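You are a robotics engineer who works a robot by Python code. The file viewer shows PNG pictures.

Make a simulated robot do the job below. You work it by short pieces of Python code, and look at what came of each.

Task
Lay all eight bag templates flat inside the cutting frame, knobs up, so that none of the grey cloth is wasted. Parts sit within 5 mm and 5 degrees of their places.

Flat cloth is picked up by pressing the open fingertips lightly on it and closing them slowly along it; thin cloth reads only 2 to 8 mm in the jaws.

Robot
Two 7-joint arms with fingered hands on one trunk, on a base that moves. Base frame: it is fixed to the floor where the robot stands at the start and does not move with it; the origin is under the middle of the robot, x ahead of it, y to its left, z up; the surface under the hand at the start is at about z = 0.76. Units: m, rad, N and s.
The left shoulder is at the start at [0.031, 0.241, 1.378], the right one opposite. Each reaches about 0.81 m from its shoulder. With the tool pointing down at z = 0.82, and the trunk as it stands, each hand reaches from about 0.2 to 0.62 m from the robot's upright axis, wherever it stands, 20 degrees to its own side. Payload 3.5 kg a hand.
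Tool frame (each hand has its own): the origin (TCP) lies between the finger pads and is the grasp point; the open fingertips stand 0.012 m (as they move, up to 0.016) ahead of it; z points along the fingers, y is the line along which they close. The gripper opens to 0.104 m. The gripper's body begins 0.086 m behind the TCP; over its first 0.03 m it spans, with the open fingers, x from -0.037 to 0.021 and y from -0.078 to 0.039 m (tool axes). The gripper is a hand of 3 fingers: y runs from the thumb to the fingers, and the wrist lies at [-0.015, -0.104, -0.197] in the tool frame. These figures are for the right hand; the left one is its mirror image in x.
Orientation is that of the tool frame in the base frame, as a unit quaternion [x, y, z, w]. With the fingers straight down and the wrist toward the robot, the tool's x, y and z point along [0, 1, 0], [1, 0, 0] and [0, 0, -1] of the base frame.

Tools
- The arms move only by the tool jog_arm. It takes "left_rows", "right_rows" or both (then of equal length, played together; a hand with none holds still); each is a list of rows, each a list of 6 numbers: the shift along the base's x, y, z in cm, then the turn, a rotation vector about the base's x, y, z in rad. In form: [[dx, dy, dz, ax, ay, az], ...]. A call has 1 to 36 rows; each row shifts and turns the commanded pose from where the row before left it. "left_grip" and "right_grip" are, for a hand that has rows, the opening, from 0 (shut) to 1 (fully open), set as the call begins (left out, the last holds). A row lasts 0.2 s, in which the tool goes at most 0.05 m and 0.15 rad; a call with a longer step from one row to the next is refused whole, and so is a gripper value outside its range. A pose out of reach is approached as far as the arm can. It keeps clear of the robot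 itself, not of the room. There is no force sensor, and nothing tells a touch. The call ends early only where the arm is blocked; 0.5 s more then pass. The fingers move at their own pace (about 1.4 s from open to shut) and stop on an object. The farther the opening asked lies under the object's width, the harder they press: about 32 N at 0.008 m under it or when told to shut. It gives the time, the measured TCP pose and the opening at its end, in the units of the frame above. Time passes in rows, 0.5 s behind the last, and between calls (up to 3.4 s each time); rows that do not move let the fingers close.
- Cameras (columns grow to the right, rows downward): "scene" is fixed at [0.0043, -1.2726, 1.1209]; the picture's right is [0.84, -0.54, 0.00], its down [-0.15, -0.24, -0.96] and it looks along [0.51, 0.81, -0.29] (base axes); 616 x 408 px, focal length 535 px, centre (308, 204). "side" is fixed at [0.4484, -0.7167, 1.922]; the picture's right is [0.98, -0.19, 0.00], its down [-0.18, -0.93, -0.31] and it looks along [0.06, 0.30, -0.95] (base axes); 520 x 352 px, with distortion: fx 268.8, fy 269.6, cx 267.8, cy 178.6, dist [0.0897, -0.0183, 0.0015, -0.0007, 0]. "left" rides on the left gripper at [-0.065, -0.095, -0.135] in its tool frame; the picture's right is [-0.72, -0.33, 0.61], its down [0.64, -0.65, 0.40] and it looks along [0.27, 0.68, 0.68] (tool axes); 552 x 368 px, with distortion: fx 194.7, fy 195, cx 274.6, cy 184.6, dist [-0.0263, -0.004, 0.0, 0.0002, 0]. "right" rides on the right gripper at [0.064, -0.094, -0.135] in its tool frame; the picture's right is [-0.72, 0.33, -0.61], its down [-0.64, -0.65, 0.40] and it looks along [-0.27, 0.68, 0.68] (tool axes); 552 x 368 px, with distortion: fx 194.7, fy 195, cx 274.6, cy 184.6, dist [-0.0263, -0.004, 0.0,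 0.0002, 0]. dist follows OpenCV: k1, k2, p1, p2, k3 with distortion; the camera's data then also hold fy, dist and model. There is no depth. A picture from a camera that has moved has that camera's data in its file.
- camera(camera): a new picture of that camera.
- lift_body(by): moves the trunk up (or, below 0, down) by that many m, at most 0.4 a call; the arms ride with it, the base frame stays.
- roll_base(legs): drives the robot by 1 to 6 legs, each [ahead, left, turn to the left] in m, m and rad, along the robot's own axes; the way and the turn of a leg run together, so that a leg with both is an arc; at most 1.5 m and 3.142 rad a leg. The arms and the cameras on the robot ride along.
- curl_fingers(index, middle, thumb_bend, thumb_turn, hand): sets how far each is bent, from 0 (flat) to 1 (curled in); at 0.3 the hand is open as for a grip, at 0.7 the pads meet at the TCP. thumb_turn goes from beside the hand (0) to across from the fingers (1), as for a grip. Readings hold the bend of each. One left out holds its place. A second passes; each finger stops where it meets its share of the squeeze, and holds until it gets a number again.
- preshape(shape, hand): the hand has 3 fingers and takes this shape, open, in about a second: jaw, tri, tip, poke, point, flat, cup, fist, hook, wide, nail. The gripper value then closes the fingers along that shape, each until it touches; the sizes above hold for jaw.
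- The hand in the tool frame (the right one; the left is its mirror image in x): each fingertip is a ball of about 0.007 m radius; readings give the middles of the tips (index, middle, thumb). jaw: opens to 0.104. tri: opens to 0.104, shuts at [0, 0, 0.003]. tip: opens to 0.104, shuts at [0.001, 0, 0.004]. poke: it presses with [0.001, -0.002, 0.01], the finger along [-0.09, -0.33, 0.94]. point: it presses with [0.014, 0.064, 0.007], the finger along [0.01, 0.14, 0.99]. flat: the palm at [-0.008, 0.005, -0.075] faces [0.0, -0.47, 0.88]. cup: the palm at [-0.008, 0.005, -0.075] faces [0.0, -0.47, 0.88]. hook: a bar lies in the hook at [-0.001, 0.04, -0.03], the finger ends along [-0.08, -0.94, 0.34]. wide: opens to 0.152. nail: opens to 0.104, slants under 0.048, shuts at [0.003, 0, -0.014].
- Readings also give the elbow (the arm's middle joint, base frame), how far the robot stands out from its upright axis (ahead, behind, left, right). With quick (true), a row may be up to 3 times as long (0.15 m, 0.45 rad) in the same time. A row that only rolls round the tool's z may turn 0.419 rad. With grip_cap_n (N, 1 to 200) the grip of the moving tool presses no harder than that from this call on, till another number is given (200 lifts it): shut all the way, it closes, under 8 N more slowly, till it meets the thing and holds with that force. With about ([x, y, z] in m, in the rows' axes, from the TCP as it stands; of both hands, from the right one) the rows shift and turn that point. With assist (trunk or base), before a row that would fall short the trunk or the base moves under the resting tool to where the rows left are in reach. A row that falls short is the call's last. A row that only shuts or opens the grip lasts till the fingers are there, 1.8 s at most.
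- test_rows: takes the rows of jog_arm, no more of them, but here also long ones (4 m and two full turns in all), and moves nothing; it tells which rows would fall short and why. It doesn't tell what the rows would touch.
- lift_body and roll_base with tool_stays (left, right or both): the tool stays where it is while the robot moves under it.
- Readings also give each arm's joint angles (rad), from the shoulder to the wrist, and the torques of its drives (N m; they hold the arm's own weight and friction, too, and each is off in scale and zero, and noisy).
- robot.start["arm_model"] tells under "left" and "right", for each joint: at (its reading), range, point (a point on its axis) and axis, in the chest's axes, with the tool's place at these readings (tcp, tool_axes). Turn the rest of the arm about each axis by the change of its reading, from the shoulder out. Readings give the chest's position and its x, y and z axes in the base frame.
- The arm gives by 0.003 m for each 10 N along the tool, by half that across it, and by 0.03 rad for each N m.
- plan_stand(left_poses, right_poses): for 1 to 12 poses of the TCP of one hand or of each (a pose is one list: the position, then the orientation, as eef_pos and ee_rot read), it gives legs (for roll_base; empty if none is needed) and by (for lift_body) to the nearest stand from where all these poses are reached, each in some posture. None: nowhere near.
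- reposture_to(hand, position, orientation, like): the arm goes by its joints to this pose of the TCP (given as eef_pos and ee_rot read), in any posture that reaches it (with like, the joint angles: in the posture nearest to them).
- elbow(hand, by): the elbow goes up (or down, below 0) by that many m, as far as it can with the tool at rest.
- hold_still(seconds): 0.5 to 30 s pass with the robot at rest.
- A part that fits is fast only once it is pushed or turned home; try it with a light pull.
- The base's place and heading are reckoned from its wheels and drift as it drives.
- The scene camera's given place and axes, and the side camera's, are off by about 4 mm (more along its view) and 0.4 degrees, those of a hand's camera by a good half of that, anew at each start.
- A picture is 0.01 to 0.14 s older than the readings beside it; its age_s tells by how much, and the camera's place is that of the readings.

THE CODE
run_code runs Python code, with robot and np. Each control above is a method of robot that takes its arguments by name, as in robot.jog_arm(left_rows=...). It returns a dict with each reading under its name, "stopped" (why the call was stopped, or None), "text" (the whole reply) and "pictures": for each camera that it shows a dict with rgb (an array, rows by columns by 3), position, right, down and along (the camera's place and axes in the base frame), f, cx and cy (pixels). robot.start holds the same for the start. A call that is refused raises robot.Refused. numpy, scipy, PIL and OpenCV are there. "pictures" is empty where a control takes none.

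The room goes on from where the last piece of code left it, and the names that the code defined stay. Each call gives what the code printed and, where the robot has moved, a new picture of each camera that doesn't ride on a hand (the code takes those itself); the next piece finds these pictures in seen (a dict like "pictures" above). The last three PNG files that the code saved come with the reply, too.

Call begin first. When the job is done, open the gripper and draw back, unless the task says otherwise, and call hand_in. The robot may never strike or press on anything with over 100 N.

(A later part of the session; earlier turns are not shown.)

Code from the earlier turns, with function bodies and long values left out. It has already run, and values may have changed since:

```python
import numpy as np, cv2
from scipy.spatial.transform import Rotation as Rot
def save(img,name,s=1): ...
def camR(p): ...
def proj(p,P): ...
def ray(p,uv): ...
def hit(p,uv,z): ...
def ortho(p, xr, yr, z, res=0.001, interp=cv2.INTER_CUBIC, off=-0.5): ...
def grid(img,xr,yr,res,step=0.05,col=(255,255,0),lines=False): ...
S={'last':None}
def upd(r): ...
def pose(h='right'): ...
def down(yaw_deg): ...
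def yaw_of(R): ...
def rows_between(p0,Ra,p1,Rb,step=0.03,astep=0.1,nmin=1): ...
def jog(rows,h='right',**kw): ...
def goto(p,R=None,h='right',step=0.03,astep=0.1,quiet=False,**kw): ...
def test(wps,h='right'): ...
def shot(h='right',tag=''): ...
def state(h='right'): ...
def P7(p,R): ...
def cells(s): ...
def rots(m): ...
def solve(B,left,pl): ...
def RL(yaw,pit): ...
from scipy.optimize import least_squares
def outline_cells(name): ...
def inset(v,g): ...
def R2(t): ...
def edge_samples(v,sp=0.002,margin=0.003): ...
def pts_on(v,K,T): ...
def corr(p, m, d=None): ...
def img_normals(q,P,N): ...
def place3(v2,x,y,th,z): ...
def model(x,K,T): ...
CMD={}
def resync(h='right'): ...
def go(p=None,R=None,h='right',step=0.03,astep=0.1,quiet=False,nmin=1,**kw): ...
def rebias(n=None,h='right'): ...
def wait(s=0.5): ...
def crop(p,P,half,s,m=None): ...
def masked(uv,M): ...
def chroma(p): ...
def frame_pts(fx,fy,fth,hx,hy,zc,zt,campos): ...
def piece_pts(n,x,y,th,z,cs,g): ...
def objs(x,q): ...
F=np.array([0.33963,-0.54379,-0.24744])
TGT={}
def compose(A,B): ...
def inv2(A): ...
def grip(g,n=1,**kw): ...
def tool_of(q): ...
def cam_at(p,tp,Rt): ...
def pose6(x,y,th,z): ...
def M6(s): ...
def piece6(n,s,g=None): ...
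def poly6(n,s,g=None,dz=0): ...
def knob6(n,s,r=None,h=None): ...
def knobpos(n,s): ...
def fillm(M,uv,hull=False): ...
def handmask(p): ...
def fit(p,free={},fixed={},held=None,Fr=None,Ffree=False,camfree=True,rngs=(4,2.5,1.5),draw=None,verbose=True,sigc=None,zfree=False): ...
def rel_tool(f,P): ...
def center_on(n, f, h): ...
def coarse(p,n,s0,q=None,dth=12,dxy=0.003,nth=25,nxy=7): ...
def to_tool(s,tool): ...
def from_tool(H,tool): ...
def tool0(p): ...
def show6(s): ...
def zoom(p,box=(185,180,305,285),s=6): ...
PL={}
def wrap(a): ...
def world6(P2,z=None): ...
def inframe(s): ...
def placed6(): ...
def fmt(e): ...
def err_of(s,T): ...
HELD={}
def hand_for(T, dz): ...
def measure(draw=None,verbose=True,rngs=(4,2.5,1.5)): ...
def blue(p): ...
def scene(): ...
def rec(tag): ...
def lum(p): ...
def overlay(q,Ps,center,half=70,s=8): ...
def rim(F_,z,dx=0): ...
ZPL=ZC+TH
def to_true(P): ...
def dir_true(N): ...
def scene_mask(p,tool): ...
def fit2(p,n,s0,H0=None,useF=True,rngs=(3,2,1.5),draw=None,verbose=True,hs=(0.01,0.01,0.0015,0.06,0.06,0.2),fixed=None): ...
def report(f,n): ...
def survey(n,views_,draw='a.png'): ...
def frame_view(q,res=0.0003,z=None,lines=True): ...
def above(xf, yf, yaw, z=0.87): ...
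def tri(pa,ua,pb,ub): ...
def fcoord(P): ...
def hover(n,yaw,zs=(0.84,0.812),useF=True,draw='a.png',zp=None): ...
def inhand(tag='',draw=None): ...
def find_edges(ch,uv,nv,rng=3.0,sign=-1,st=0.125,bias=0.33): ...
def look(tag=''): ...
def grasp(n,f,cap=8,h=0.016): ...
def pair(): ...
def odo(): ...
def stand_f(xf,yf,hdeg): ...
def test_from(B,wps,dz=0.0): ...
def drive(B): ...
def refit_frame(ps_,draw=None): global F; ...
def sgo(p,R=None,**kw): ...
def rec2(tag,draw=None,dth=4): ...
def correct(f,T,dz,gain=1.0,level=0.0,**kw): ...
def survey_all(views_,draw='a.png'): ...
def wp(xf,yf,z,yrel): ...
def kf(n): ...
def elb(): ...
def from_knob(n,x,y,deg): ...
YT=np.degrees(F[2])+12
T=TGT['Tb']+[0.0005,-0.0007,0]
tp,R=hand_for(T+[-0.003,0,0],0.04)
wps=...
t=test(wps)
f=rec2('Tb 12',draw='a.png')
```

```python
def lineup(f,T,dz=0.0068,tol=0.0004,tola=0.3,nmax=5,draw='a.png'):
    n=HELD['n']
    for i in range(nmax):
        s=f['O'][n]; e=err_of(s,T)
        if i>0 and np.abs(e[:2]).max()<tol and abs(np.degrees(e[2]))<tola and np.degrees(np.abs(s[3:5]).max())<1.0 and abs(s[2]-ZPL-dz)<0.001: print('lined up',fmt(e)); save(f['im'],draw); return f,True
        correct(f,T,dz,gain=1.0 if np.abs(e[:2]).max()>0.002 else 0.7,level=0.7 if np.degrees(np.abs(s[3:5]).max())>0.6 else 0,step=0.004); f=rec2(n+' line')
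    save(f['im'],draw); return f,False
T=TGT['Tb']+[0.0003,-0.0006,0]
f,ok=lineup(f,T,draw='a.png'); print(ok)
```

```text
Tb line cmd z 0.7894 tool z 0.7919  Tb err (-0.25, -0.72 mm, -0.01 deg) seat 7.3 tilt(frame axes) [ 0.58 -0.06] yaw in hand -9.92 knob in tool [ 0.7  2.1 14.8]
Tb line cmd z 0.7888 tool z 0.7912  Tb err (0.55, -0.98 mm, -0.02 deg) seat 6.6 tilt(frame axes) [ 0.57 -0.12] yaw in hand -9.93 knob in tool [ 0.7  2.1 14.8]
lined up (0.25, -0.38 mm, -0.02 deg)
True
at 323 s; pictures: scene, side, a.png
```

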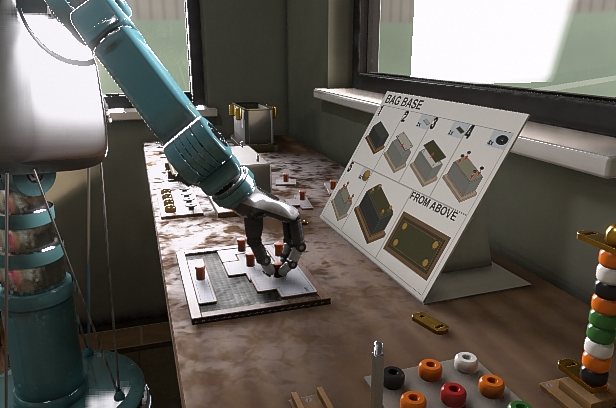

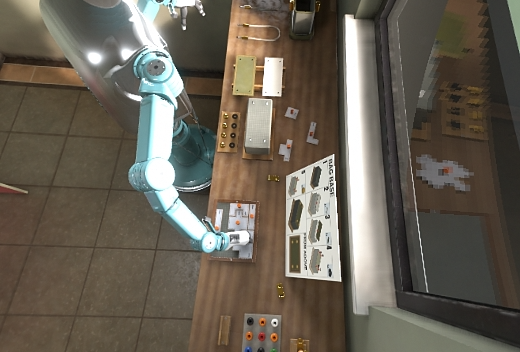

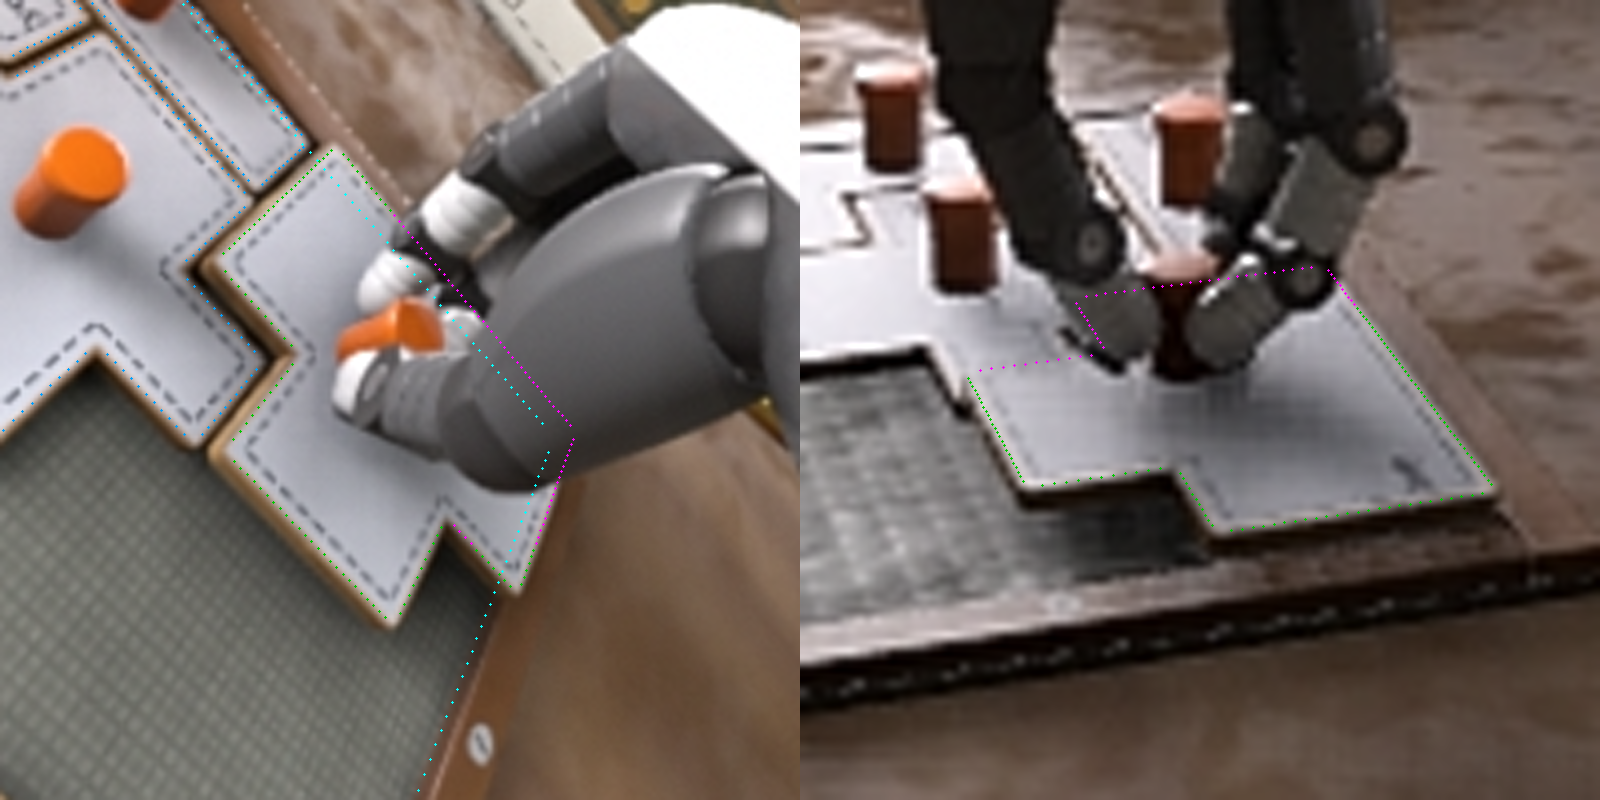

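```python
def insert(f,T,draw='a.png'):
    n=HELD['n']
    correct(f,T,0.0025,gain=0.6,step=0.002); f=rec2(n+' 2.5',draw=draw)
    assert f['O'][n][2]-ZPL<0.0036 and np.abs(f['O'][n][3:5]).max()<0.035, 'caught on something'
    correct(f,T,-0.0004,gain=0.5,step=0.002); f=rec2(n+' 0',draw=draw)
    return f
f=insert(f,T,draw='a.png')
```

```text
Tb 2.5 cmd z 0.7848 tool z 0.7865  Tb err (0.35, -1.04 mm, -0.12 deg) seat 2.0 tilt(frame axes) [0.53 0.05] yaw in hand -10.02 knob in tool [ 0.8  1.9 14.7]
Tb 0 cmd z 0.7823 tool z 0.7842  Tb err (0.73, -0.92 mm, 0.25 deg) seat -0.2 tilt(frame axes) [-0.18 -0.  ] yaw in hand -9.66 knob in tool [ 0.7  2.2 14.9]
at 326 s; pictures: scene, side, a.png
```

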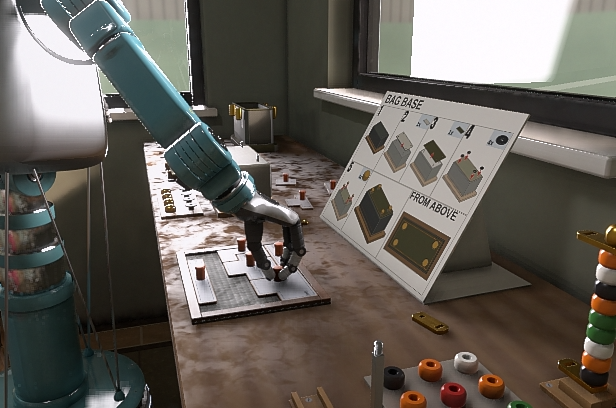

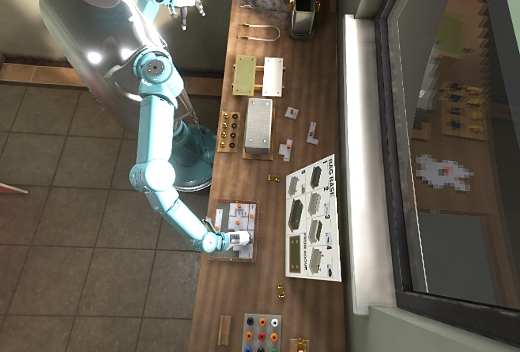

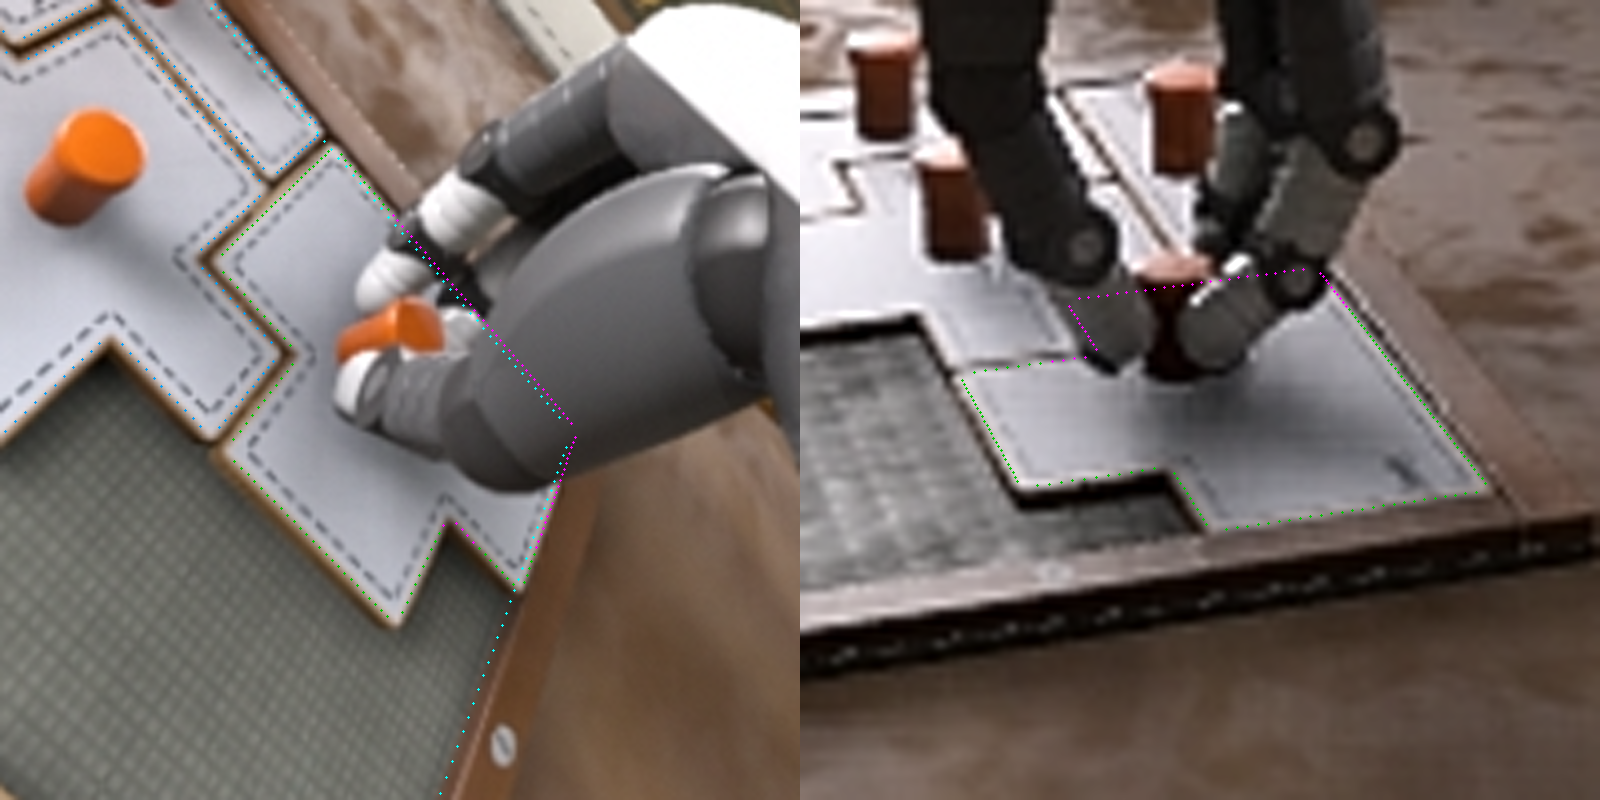

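```python
def release(f,g=0.32):
    n=HELD['n']; PL[n]=TGT[n]+err_of(f['O'][n],TGT[n]); grip(g)
    go(CMD['right'][0]+[0,0,0.04],step=0.01,quiet=True)
    go(CMD['right'][0]+[0,0,0.03],down(yaw_of(CMD['right'][1])),step=0.02,quiet=True)
release(f)
survey_all([above(-0.05,0.02,-15,0.90),above(-0.04,0.05,-50,0.90)],draw='a.png')
for y0 in (55,70,85):
    y1=y0-168.3
    print(y0,test([wp(0.13,0.22,0.93,0),wp(0.25,0.42,0.93,y0),wp(0.324,0.459,0.84,y0),wp(0.324,0.459,0.777,y0),wp(0.25,0.42,0.93,y0),wp(0.13,0.22,0.93,y0-70),wp(0.02,0.10,0.87,y1+20),wp(*kf('L'),0.83,y1),wp(*kf('L'),0.782,y1),wp(*kf('L'),0.80,y1+15)]).split('\n')[0])
```

```text
grip 0.0334 [[0.0066, 0.0233, 0.0039], [-0.0108, 0.024, 0.0042], [-0.001, -0.0249, 0.0025]] [0.57, 0.58, 0.57, 1.0]
 fit d mm [0. 0. 0.] deg [0. 0. 0.] {'I4': (117, 0.06), 'I6': (167, 0.28), 'cross': (160, 0.13), 'U': (133, 0.13), 'Tb': (146, 0.08), 'F': (37, 0.22)}
    {'I4': '(0.57, 0.73 mm, 0.19 deg)', 'I6': '(-0.57, -0.32 mm, -0.35 deg)', 'cross': '(0.36, -0.53 mm, 0.09 deg)', 'U': '(-0.17, 0.12 mm, 0.42 deg)', 'Tb': '(0.57, -0.58 mm, 0.62 deg)'}
 fit d mm [0. 0. 0.] deg [0. 0. 0.] {'I4': (117, 0.07), 'I6': (179, 0.16), 'cross': (160, 0.14), 'U': (135, 0.16), 'Tb': (172, 0.09), 'F': (51, 0.34)}
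    {'I4': '(0.60, 0.74 mm, 0.12 deg)', 'I6': '(-0.62, -0.20 mm, -0.25 deg)', 'cross': '(0.33, -0.67 mm, 0.12 deg)', 'U': '(-0.17, 0.08 mm, 0.41 deg)', 'Tb': '(0.57, -0.54 mm, 0.72 deg)'}
{'I4': '(0.58, 0.74 mm, 0.16 deg)', 'I6': '(-0.59, -0.26 mm, -0.30 deg)', 'cross': '(0.35, -0.60 mm, 0.10 deg)', 'U': '(-0.17, 0.10 mm, 0.42 deg)', 'Tb': '(0.57, -0.56 mm, 0.67 deg)'}
55 right hand would fall short: row 4 (row 4: joint 1 at its end (1 is at the shoulder); short by 0.041 m and 0.0 rad; another posture of the arm reaches the last pose; with assist the robot looks for a place from which the rows are in reach)
70 every row is in reach
85 every row is in reach
at 334 s; pictures: scene, side, a.png
```

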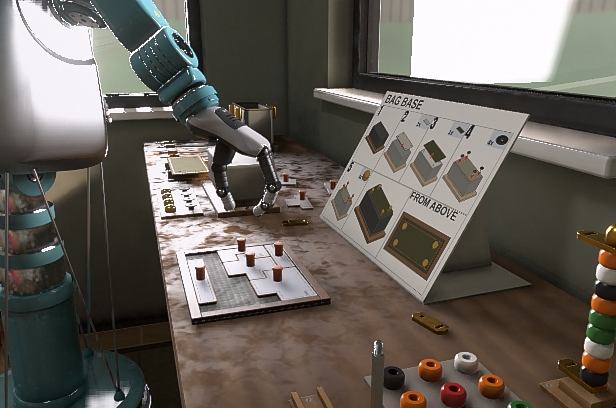

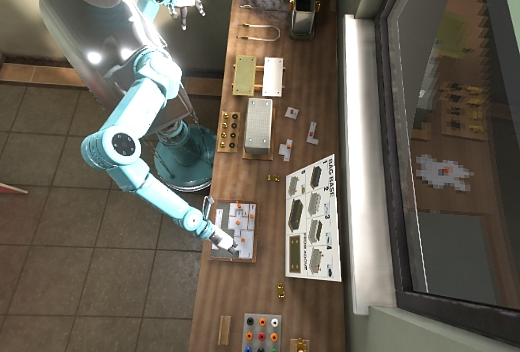

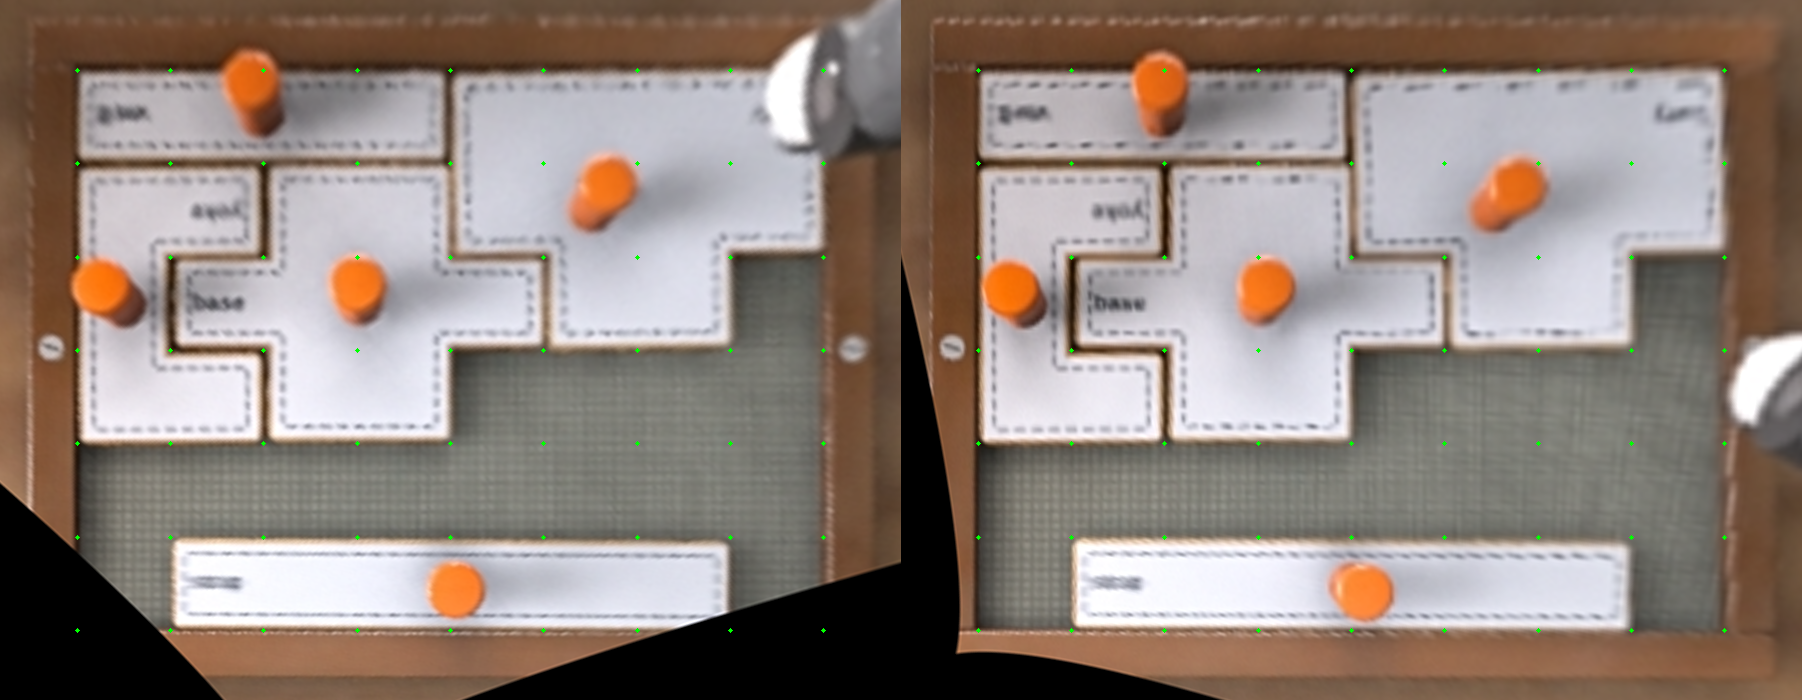

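```python
Y0=72; YL=np.degrees(F[2])+Y0
for w in [wp(0.13,0.22,0.93,0),wp(0.19,0.36,0.93,40),wp(0.27,0.44,0.92,Y0),wp(0.315,0.459,0.86,Y0)]:
    sgo(*w,step=0.025,quiet=True); print(elb())
f=hover('L',YL,zs=(0.835,0.81),useF=False,draw='a.png'); print(elb(),S['last']['right_joint angles'])
```

```text
[-0.143  0.129  1.34 ]
[-0.029  0.185  1.348]
[0.057 0.277 1.312]
[0.091 0.313 1.243]
time: 343.4
left_eef_pos: [0.3162, 0.4492, 0.8944]
left_ee_rot: [0.468, 0.884, 0.025, 0.004]
left_grip_width: 0.1037
left_shape: jaw
left_bend: [0.3, 0.3, 0.3, 0.97]
left_fingertips: [[-0.006, 0.0582, 0.0034], [0.0109, 0.059, 0.0041], [-0.0001, -0.0585, 0.0021]]
left_joint angles: [0.026, 0.176, -0.143, 2.515, -0.075, -1.733, 0.309]
left_joint torques: [2.61, -0.04, 0.58, 4.38, -0.19, 0.68, 0.06]
left_elbow: [0.0068, 0.3614, 0.9065]
right_eef_pos: [0.7614, -0.173, 0.8453]
right_ee_rot: [0.276, 0.961, -0.001, 0.0]
right_grip_width: 0.0334
right_shape: jaw
right_bend: [0.58, 0.57, 0.57, 1.0]
rig
Traceback (most recent call last):
  File "code65", line 5, in <module>
    f=hover('L',YL,zs=(0.835,0.81),useF=False,draw='a.png'); print(elb(),S['last']['right_joint angles'])
  File "code31", line 6, in hover
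    go(np.r_[knobpos(n,W[n])[:2],z]-R.apply(GX),R,step=0.02 if z>0.82 else 0.01,quiet=True)
    ~~^^^^^^^^^^^^^^^^^^^^^^^^^^^^^^^^^^^^^^^^^^^^^^^^^^^^^^^^^^^^^^^^^^^^^^^^^^^^^^^^^^^^^
RuntimeError: move fell short
at 343 s; pictures: scene, side
```

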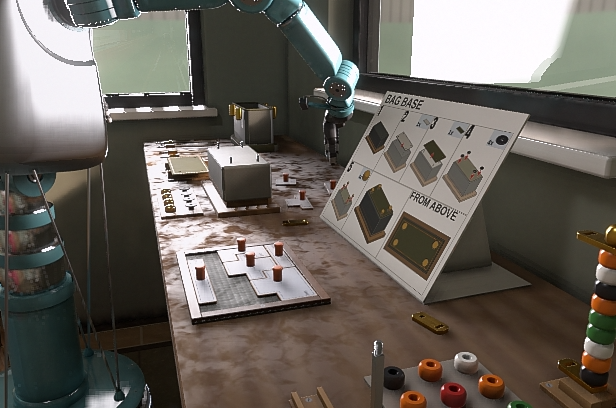

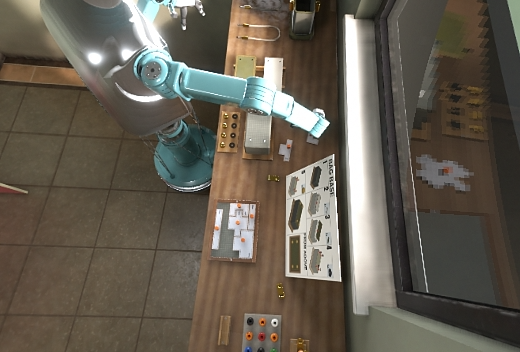

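```python
print(S['last']['text'][600:]); print(test([wp(0.324,0.459,0.777,Y0)]))
print(robot.start['arm_model']['right']['range'])
```

```text
ht_fingertips: [[0.0056, 0.0231, 0.0039], [-0.0108, 0.024, 0.0042], [-0.0008, -0.0249, 0.0031]]
right_joint angles: [-1.15, 2.222, 0.079, 1.077, 0.545, 0.67, 1.264]
right_joint torques: [10.93, 3.1, 2.66, -3.3, 0.32, 0.1, 0.0]
right_elbow: [0.5129, -0.2412, 1.2309]
right hand out of reach, approached as far as the arm can: row 2 (row 2: joint 1 at its end (1 is at the shoulder); short by 0.009 m and 0.0 rad)
right joints allow a turn about the tool's z of: [2.269, 0.0]
trunk travel left (down, up): [-0.303, 0.451]
robot x, y, heading: [0.0779, 0.0773, 0.458]
stands out: [0.565, 0.24, 0.345, 0.643]
chest position: [0.117, 0.0941, 1.2073]
chest axes: [[0.8888, 0.4407, -0.1259], [-0.4442, 0.8959, 0.0002], [0.1128, 0.0558, 0.992]]
right hand would fall short: row 1 (row 1: joint 1 at its end (1 is at the shoulder); short by 0.067 m and 0.0 rad; another posture of the arm reaches the last pose; with assist the robot looks for a place from which the rows are in reach)
right fingertips at the last pose, as now bent (base frame): [[0.774, -0.15, 0.772], [0.789, -0.158, 0.772], [0.755, -0.195, 0.773]]
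[[-1.15192, 2.96706], [-0.40143, 2.56563], [-2.56563, 2.56563], [0.03491, 2.51327], [-2.86234, 2.86234], [-2.00713, 2.00713], [-3.00197, 3.00197]]
at 343 s; pictures: scene, side
```

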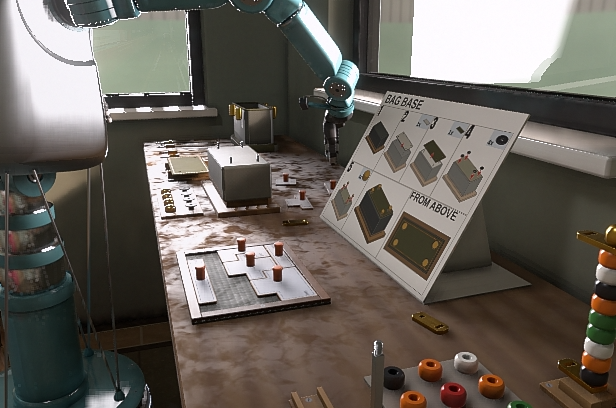

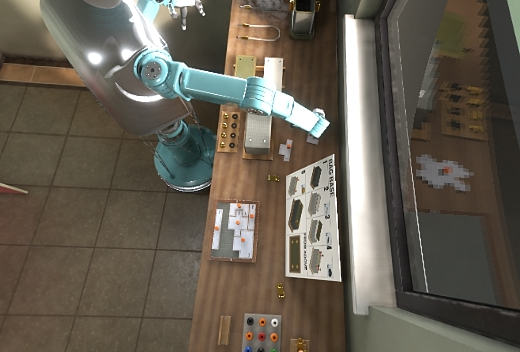

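```python
sgo(*wp(0.27,0.44,0.93,Y0),step=0.025); sgo(*wp(0.17,0.33,0.97,40),step=0.025)
for i in range(2):
    r=upd(robot.elbow(hand='right',by=-0.12)); print(elb(),r['right_joint angles'],np.round(pose()[0]-CMD['right'][0],4))
seqL=[wp(0.27,0.44,0.92,Y0),wp(0.324,0.459,0.84,Y0),wp(0.324,0.459,0.777,Y0)]
print(test(seqL))
```

```text
go [ 0.7096 -0.1786  0.93  ] yaw 58.2 err mm [ 1.2 -1.1  1.4] deg [-0.08  0.14  0.34]
go [ 0.5862 -0.2617  0.97  ] yaw 26.2 err mm [ 1.1  2.3 -0.4] deg [-0.06 -0.1   0.28]
[-0.097  0.138  1.328] [0.787, 2.178, -1.262, 2.119, -1.265, 0.283, 3.002] [ 0.0012  0.0023 -0.0002]
[-0.094  0.137  1.331] [0.784, 2.18, -1.26, 2.119, -1.264, 0.281, 3.0] [ 0.001   0.0023 -0.0002]
every row is in reach
right fingertips at the last pose, as now bent (base frame): [[0.773, -0.153, 0.773], [0.788, -0.161, 0.773], [0.754, -0.197, 0.774]]
at 350 s; pictures: scene, side
```

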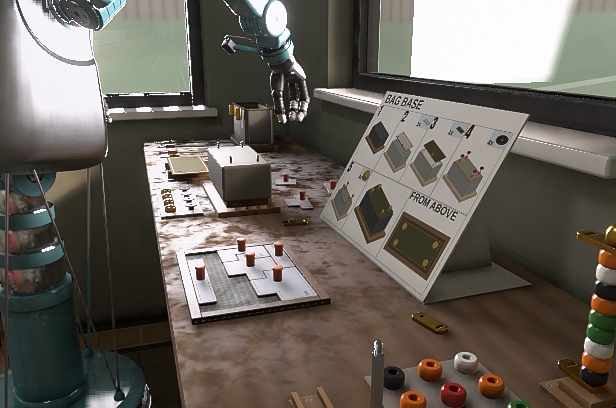

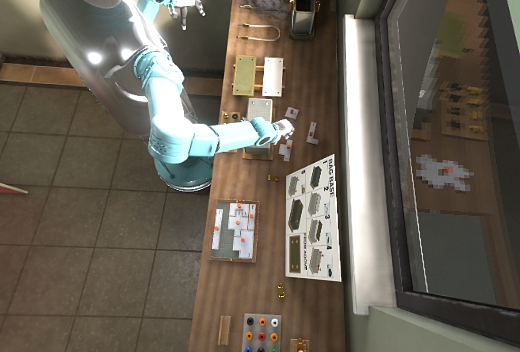

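```python
AM=robot.start['arm_model']['right']; AP=np.array(AM['point']); AX=np.array(AM['axis']); AX/=np.linalg.norm(AX,axis=1,keepdims=True); AQ=np.array(AM['at']); ARG=np.array(AM['range'])
def fk(qj):
    C=np.array(S['last']['chest axes']).T; c=np.array(S['last']['chest position'])
    Rm=np.eye(3); t=np.zeros(3); pts=[]
    for i in range(7):
        pts.append(Rm@AP[i]+t); Q=Rot.from_rotvec(AX[i]*(qj[i]-AQ[i])).as_matrix(); t=Rm@(AP[i]-Q@AP[i])+t; Rm=Rm@Q
    return C@(Rm@np.array(AM['tcp'])+t)+c, Rot.from_matrix(C@Rm@np.array(AM['tool_axes']).T), np.array(pts)@C.T+c
p_,R_,pts=fk(S['last']['right_joint angles']); print(p_-pose()[0],(R_*pose()[1].inv()).as_rotvec(),pts[3],S['last']['right_elbow'])
def ik(p,R,ez,q0):
    def r(qj):
        a,b,pts=fk(qj); return np.r_[(a-p)*10,(b*R.inv()).as_rotvec()*2,(pts[3][2]-ez)*1.0]
    s=least_squares(r,q0,bounds=(ARG[:,0]+0.02,ARG[:,1]-0.02)); return s.x,np.linalg.norm(s.fun[:6])
qn=np.array([0.23,0.8,-0.375,2.15,0.47,-1.37,0.665])
for w in [wp(0.03,0.02,1.0,0),wp(0.13,0.22,0.93,0),wp(0.324,0.459,0.78,72),wp(0.22,0.389,0.78,85),wp(*kf('L'),0.785,-96),wp(*kf('Ts'),0.785,3)]:
    for ez in (1.05,1.15):
        qj,e=ik(*w,ez,qn); print(np.round(qj,2),round(e,4),np.round(fcoord(fk(qj)[2][3]),2))
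```

```text
[ 0.0005818  -0.0017791  -0.00046912] [-0.00262163  0.00188838 -0.00047646] [ 0.28331173 -0.38557053  1.33014062] [0.2835, -0.3857, 1.3312]
[-0.79  0.42  1.86  1.79  1.3  -1.6  -0.42] 0.0 [-0.27  0.14  1.05]
[-1.13  0.35  1.7   1.79  1.55 -1.25 -0.36] 0.0006 [-0.31  0.13  1.12]
[-0.81  0.52  1.21  2.25  0.91 -1.29  0.35] 0.0 [-0.23  0.14  1.05]
[-1.13  0.63  1.22  2.25  0.95 -1.04  0.55] 0.0009 [-0.23  0.1   1.13]
[ 0.66  0.9  -0.36  0.81  1.58 -1.04 -1.18] 0.0 [0.04 0.3  1.05]
[ 1.33  1.06 -1.99  0.81  2.84 -0.69 -1.52] 0.0027 [0.08 0.3  1.13]
[-0.04  1.03  0.1   1.31  1.7  -1.1  -1.28] 0.0 [-0.03  0.2   1.05]
[ 0.63  1.43 -1.17  1.31  2.49 -0.69 -1.59] 0.0 [0.02 0.2  1.15]
[ 1.86  2.55 -2.43  2.06  0.47 -1.4   2.33] 0.0177 [-0.26  0.1   1.15]
[ 1.84  2.54 -2.43  2.06  0.47 -1.39  2.34] 0.0 [-0.26  0.1   1.15]
[ 1.63  2.46 -2.49  1.42 -1.6  -0.04  2.98] 0.7319 [-0.24  0.09  1.2 ]
[ 1.61  2.45 -2.51  1.42 -1.58 -0.06  2.98] 0.7314 [-0.23  0.09  1.2 ]
at 350 s; pictures: none, as the robot has not moved
```

```python
A=wp(0.02,0.04,1.01,0); sgo(*wp(0.10,0.20,1.0,10),step=0.025); sgo(*A,step=0.025); print(S['last']['right_joint angles'],elb())
B=wp(0.04,0.04,1.0,0); ql,e=ik(*B,1.08,np.array([-0.8,0.5,1.2,2.25,0.9,-1.3,0.35])); print(np.round(ql,2),e)
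q0=np.array(S['last']['right_joint angles'])
for t in np.linspace(0,1,7):
    a,b,pts=fk(q0+(ql-q0)*t); print(np.round(fcoord(a),2),np.round(fcoord(pts[3]),2),np.round(fcoord(pts[5]),2))
```

```text
Traceback (most recent call last):
  File "code69", line 2, in <module>
    A=wp(0.02,0.04,1.01,0); sgo(*wp(0.10,0.20,1.0,10),step=0.025); sgo(*A,step=0.025); print(S['last']['right_joint angles'],elb())
                            ~~~^^^^^^^^^^^^^^^^^^^^^^^^^^^^^^^^^^
  File "code46", line 5, in sgo
    assert t.startswith('every'), t
           ~~~~~~~~~~~~^^^^^^^^^
AssertionError: right hand would fall short: row 1 (row 1: joint 2, 7 at its end (1 is at the shoulder); short by 0.011 m and 0.035 rad; another posture of the arm reaches the last pose; with assist the robot looks for a place from which the rows are in reach)
right fingertips at the last pose, as now bent (base frame): [[0.51, -0.369, 0.996], [0.51, -0.386, 0.996], [0.462, -0.373, 0.997]]
at 350 s; pictures: scene, side
```

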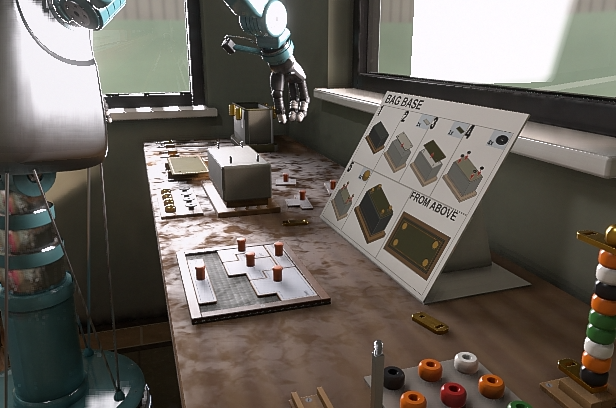

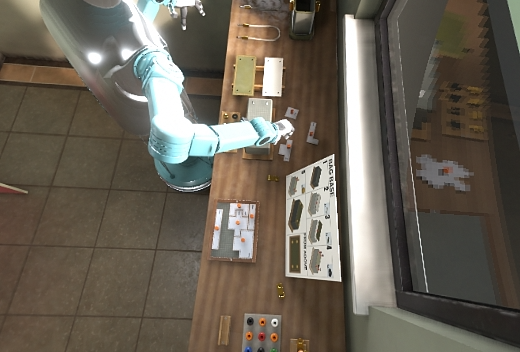

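```python
r=upd(robot.lift_body(by=0.22)); wait(0.5); resync(); print(pose()[0],elb(),r['right_joint angles'],r['chest position'])
q0=np.array(S['last']['right_joint angles'])
B=wp(0.08,0.20,1.13,10); ql,e=ik(*B,1.26,np.array([-0.8,0.5,1.2,2.25,0.9,-1.3,0.35])); print(np.round(ql,2),e)
for t in np.linspace(0,1,9):
    a,b,pts=fk(q0+(ql-q0)*t); print(np.round(fcoord(a),2),np.round(fcoord(pts[3]),2),np.round(fcoord(pts[5]),2))
```

```text
[ 0.5876 -0.2608  1.189 ] [-0.073  0.169  1.591] [0.169, 2.218, -0.951, 2.04, -0.143, 0.094, 2.072] [0.0827, 0.0782, 1.427]
[-0.91  0.43  1.2   2.23  1.01 -1.22  0.08] 7.456520878322394e-10
[0.17 0.33 1.19] [-0.07  0.17  1.59] [0.1  0.25 1.39]
[0.18 0.44 1.17] [-0.03  0.17  1.54] [0.1  0.32 1.35]
[0.18 0.52 1.17] [-0.01  0.16  1.47] [0.1  0.37 1.32]
[0.18 0.55 1.18] [-0.02  0.16  1.41] [0.09 0.4  1.31]
[0.19 0.54 1.18] [-0.04  0.15  1.35] [0.08 0.4  1.31]
[0.2  0.49 1.18] [-0.08  0.14  1.3 ] [0.07 0.37 1.31]
[0.19 0.41 1.16] [-0.14  0.13  1.27] [0.06 0.31 1.31]
[0.15 0.31 1.14] [-0.21  0.12  1.26] [0.03 0.24 1.32]
[0.08 0.2  1.13] [-0.29  0.12  1.26] [-0.02  0.17  1.33]
at 354 s; pictures: scene, side
```

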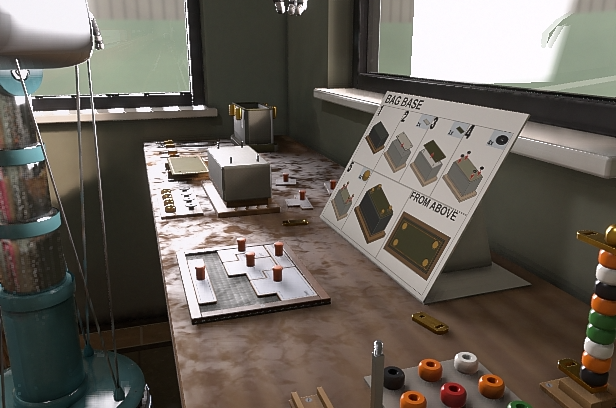

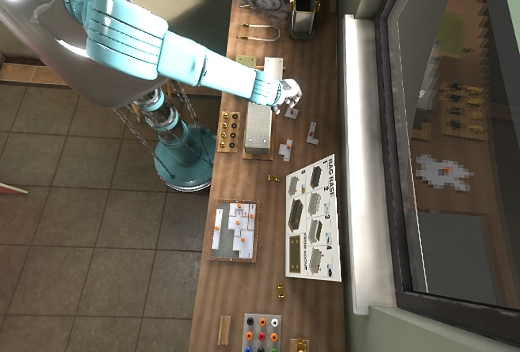

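```python
B=wp(0.14,0.33,1.16,20); ql,e=ik(*B,1.29,np.array([-0.8,0.5,1.2,2.25,0.9,-1.3,0.35])); print(np.round(ql,2),e)
r=upd(robot.reposture_to(hand='right',position=list(map(float,B[0])),orientation=list(map(float,B[1].as_quat())),like=list(map(float,ql))))
wait(0.5); resync(); print(r['right_joint angles'],elb(),fcoord(pose()[0]))
```

```text
[-0.79  0.86  0.93  2.26  0.92 -1.27  0.44] 3.057922355232089e-15
[-0.815, 0.862, 0.929, 2.269, 0.915, -1.239, 0.457] [-0.162  0.104  1.295] [0.13979882 0.33369334 1.1608    ]
at 357 s; pictures: scene, side
```

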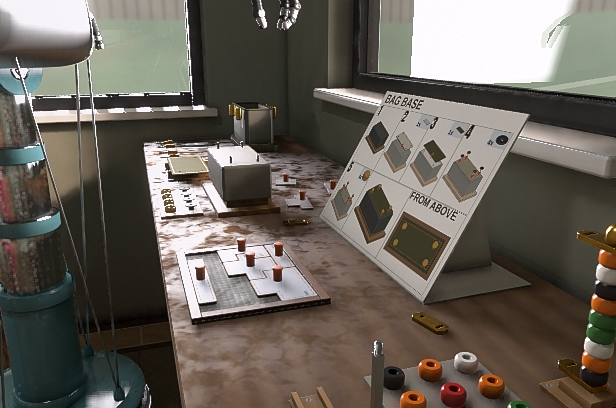

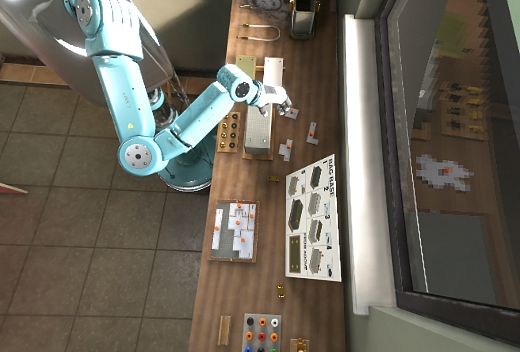

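```python
r=upd(robot.lift_body(by=-0.19)); wait(0.5); resync(); print(r['right_joint angles'],elb(),fcoord(pose()[0]),r['chest position'])
for y0 in (60,72,85):
    y1=y0-168.3
    print(y0,test([wp(0.20,0.38,0.94,40),wp(0.27,0.44,0.92,y0),wp(0.324,0.459,0.84,y0),wp(0.324,0.459,0.777,y0),wp(0.25,0.42,0.93,y0),wp(0.13,0.22,0.93,y0-70),wp(0.02,0.10,0.87,y1+20),wp(*kf('L'),0.83,y1),wp(*kf('L'),0.782,y1),wp(*kf('L'),0.80,y1+15)]).split('\n')[0])
```

```text
[-0.586, 0.668, 0.974, 2.327, 0.906, -1.412, 0.271] [-0.173  0.149  1.058] [0.13972332 0.33480882 0.9709    ] [0.1102, 0.09, 1.2399]
60 every row is in reach
72 every row is in reach
85 right hand would fall short: row 4 (row 4: the arm is stretched; short by 0.041 m and 0.0 rad; another posture of the arm reaches the last pose; with assist the robot looks for a place from which the rows are in reach)
at 361 s; pictures: scene, side
```

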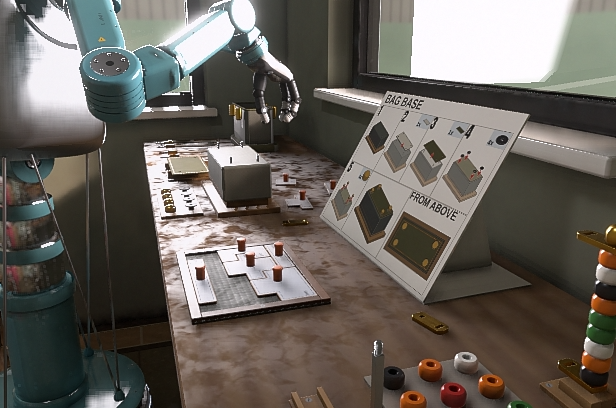

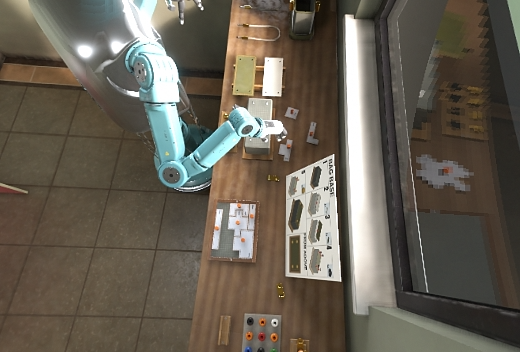

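```python
Y0=66; YL=np.degrees(F[2])+Y0
for w in [wp(0.20,0.38,0.94,40),wp(0.27,0.44,0.92,Y0),wp(0.315,0.459,0.86,Y0)]:
    sgo(*w,step=0.025,quiet=True); print(elb()); assert elb()[2]>0.99
rebias(3)
f=hover('L',YL,zs=(0.835,),useF=False,draw=None); print(elb()); assert elb()[2]>1.0
f=hover('L',YL,zs=(0.81,),useF=False,draw='a.png'); print(elb(),S['last']['right_joint angles'])
```

```text
[-0.102  0.155  1.076]
[-0.006  0.209  1.103]
[0.023 0.273 1.074]
rebias [-0.37 -0.24 -1.53] [0.25 0.27 0.33]
 fit d mm [-0.  -0.   0.3] deg [ 0.   -0.01 -0.  ] {'L': (131, 0.08)}
  moved [-0.7  0.8] 0.26 knob in tool [ 1.6 -0.8 70.6]
[0.029 0.287 1.07 ]
 fit d mm [-0.  -0.   0.7] deg [ 0.02 -0.02  0.  ] {'L': (108, 0.11)}
  moved [-0.7  0.1] -0.08 knob in tool [ 1.1 -0.8 46.2]
[0.026 0.302 1.066] [0.578, 0.817, -0.15, 0.855, 1.354, -1.054, -1.051]
at 368 s; pictures: scene, side, a.png
```

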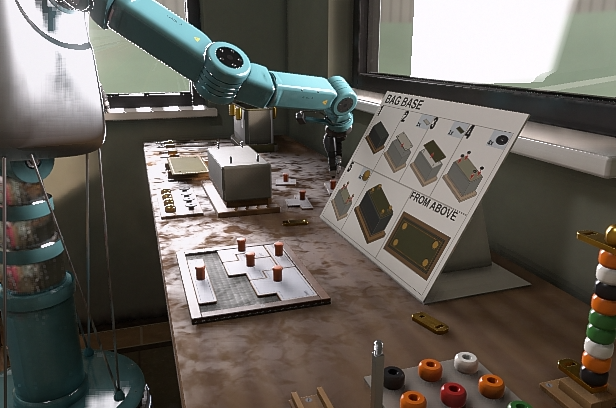

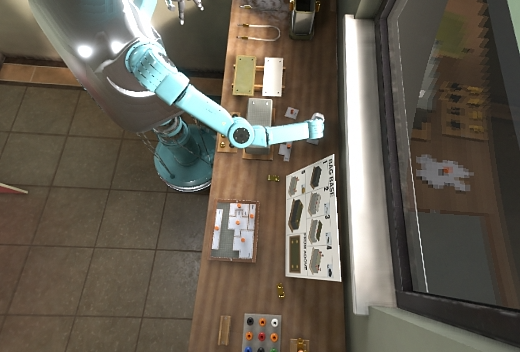

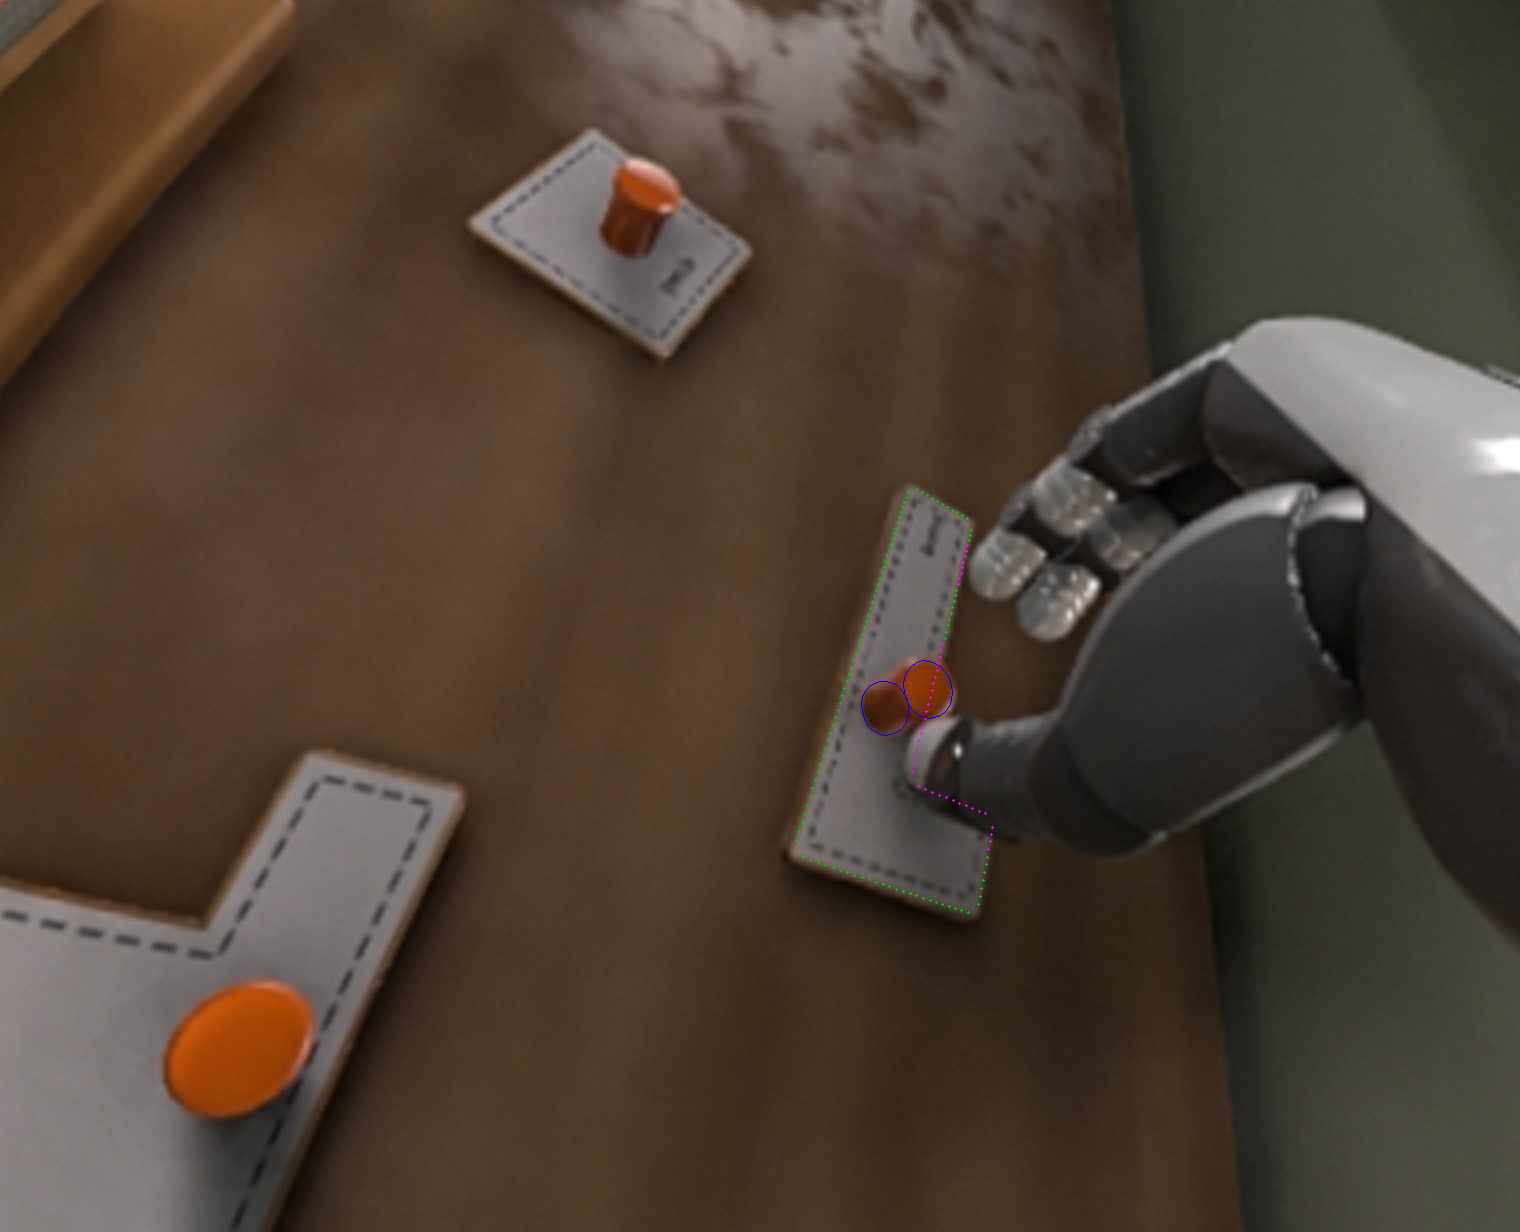

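```python
print(test([(CMD['right'][0]-[0,0,0.032],CMD['right'][1])]).split('\n')[0])
f=grasp('L',f,cap=9)
go(CMD['right'][0]+[0,0,0.015],step=0.005,quiet=True); f=inhand('lift'); HELD['H0']=HELD['H']; wait(1); f=inhand('w')
save(pair(),'a.png')
```

```text
every row is in reach
 fit d mm [-0.  -0.   0.3] deg [ 0.01 -0.    0.  ] {'L': (77, 0.11)}
  rest [ 0.6  0.3 -0.3]
grip 0.0067 [[0.006, 0.0087, 0.0037], [-0.0112, 0.0082, 0.0051], [-0.0004, -0.014, 0.003]] [0.68, 0.7, 0.66, 1.0]
 fit d mm [-0.  -0.   0.3] deg [ 0.02 -0.    0.  ] {'L': (89, 0.11)}
  closed xyz [ 784.8 -165.9  765. ] tilt [0. 0.] yaw -24.84 turned 0.5 yaw in hand -77.04 [-0.7  0.5 16.4]
 fit d mm [-0.   0.   0.3] deg [ 0.01 -0.    0.  ] {'L': (88, 0.08)}
   lift tilt [-0.51 -0.1 ] yaw in hand -77.46 [-1.4  1.  16.7] width 0.0055
 fit d mm [-0.  -0.   0.1] deg [ 0.  0. -0.] {'L': (88, 0.08)}
   w tilt [-0.66 -0.19] yaw in hand -77.51 [-1.4  1.1 16.8] width 0.0055
at 375 s; pictures: scene, side, a.png
```

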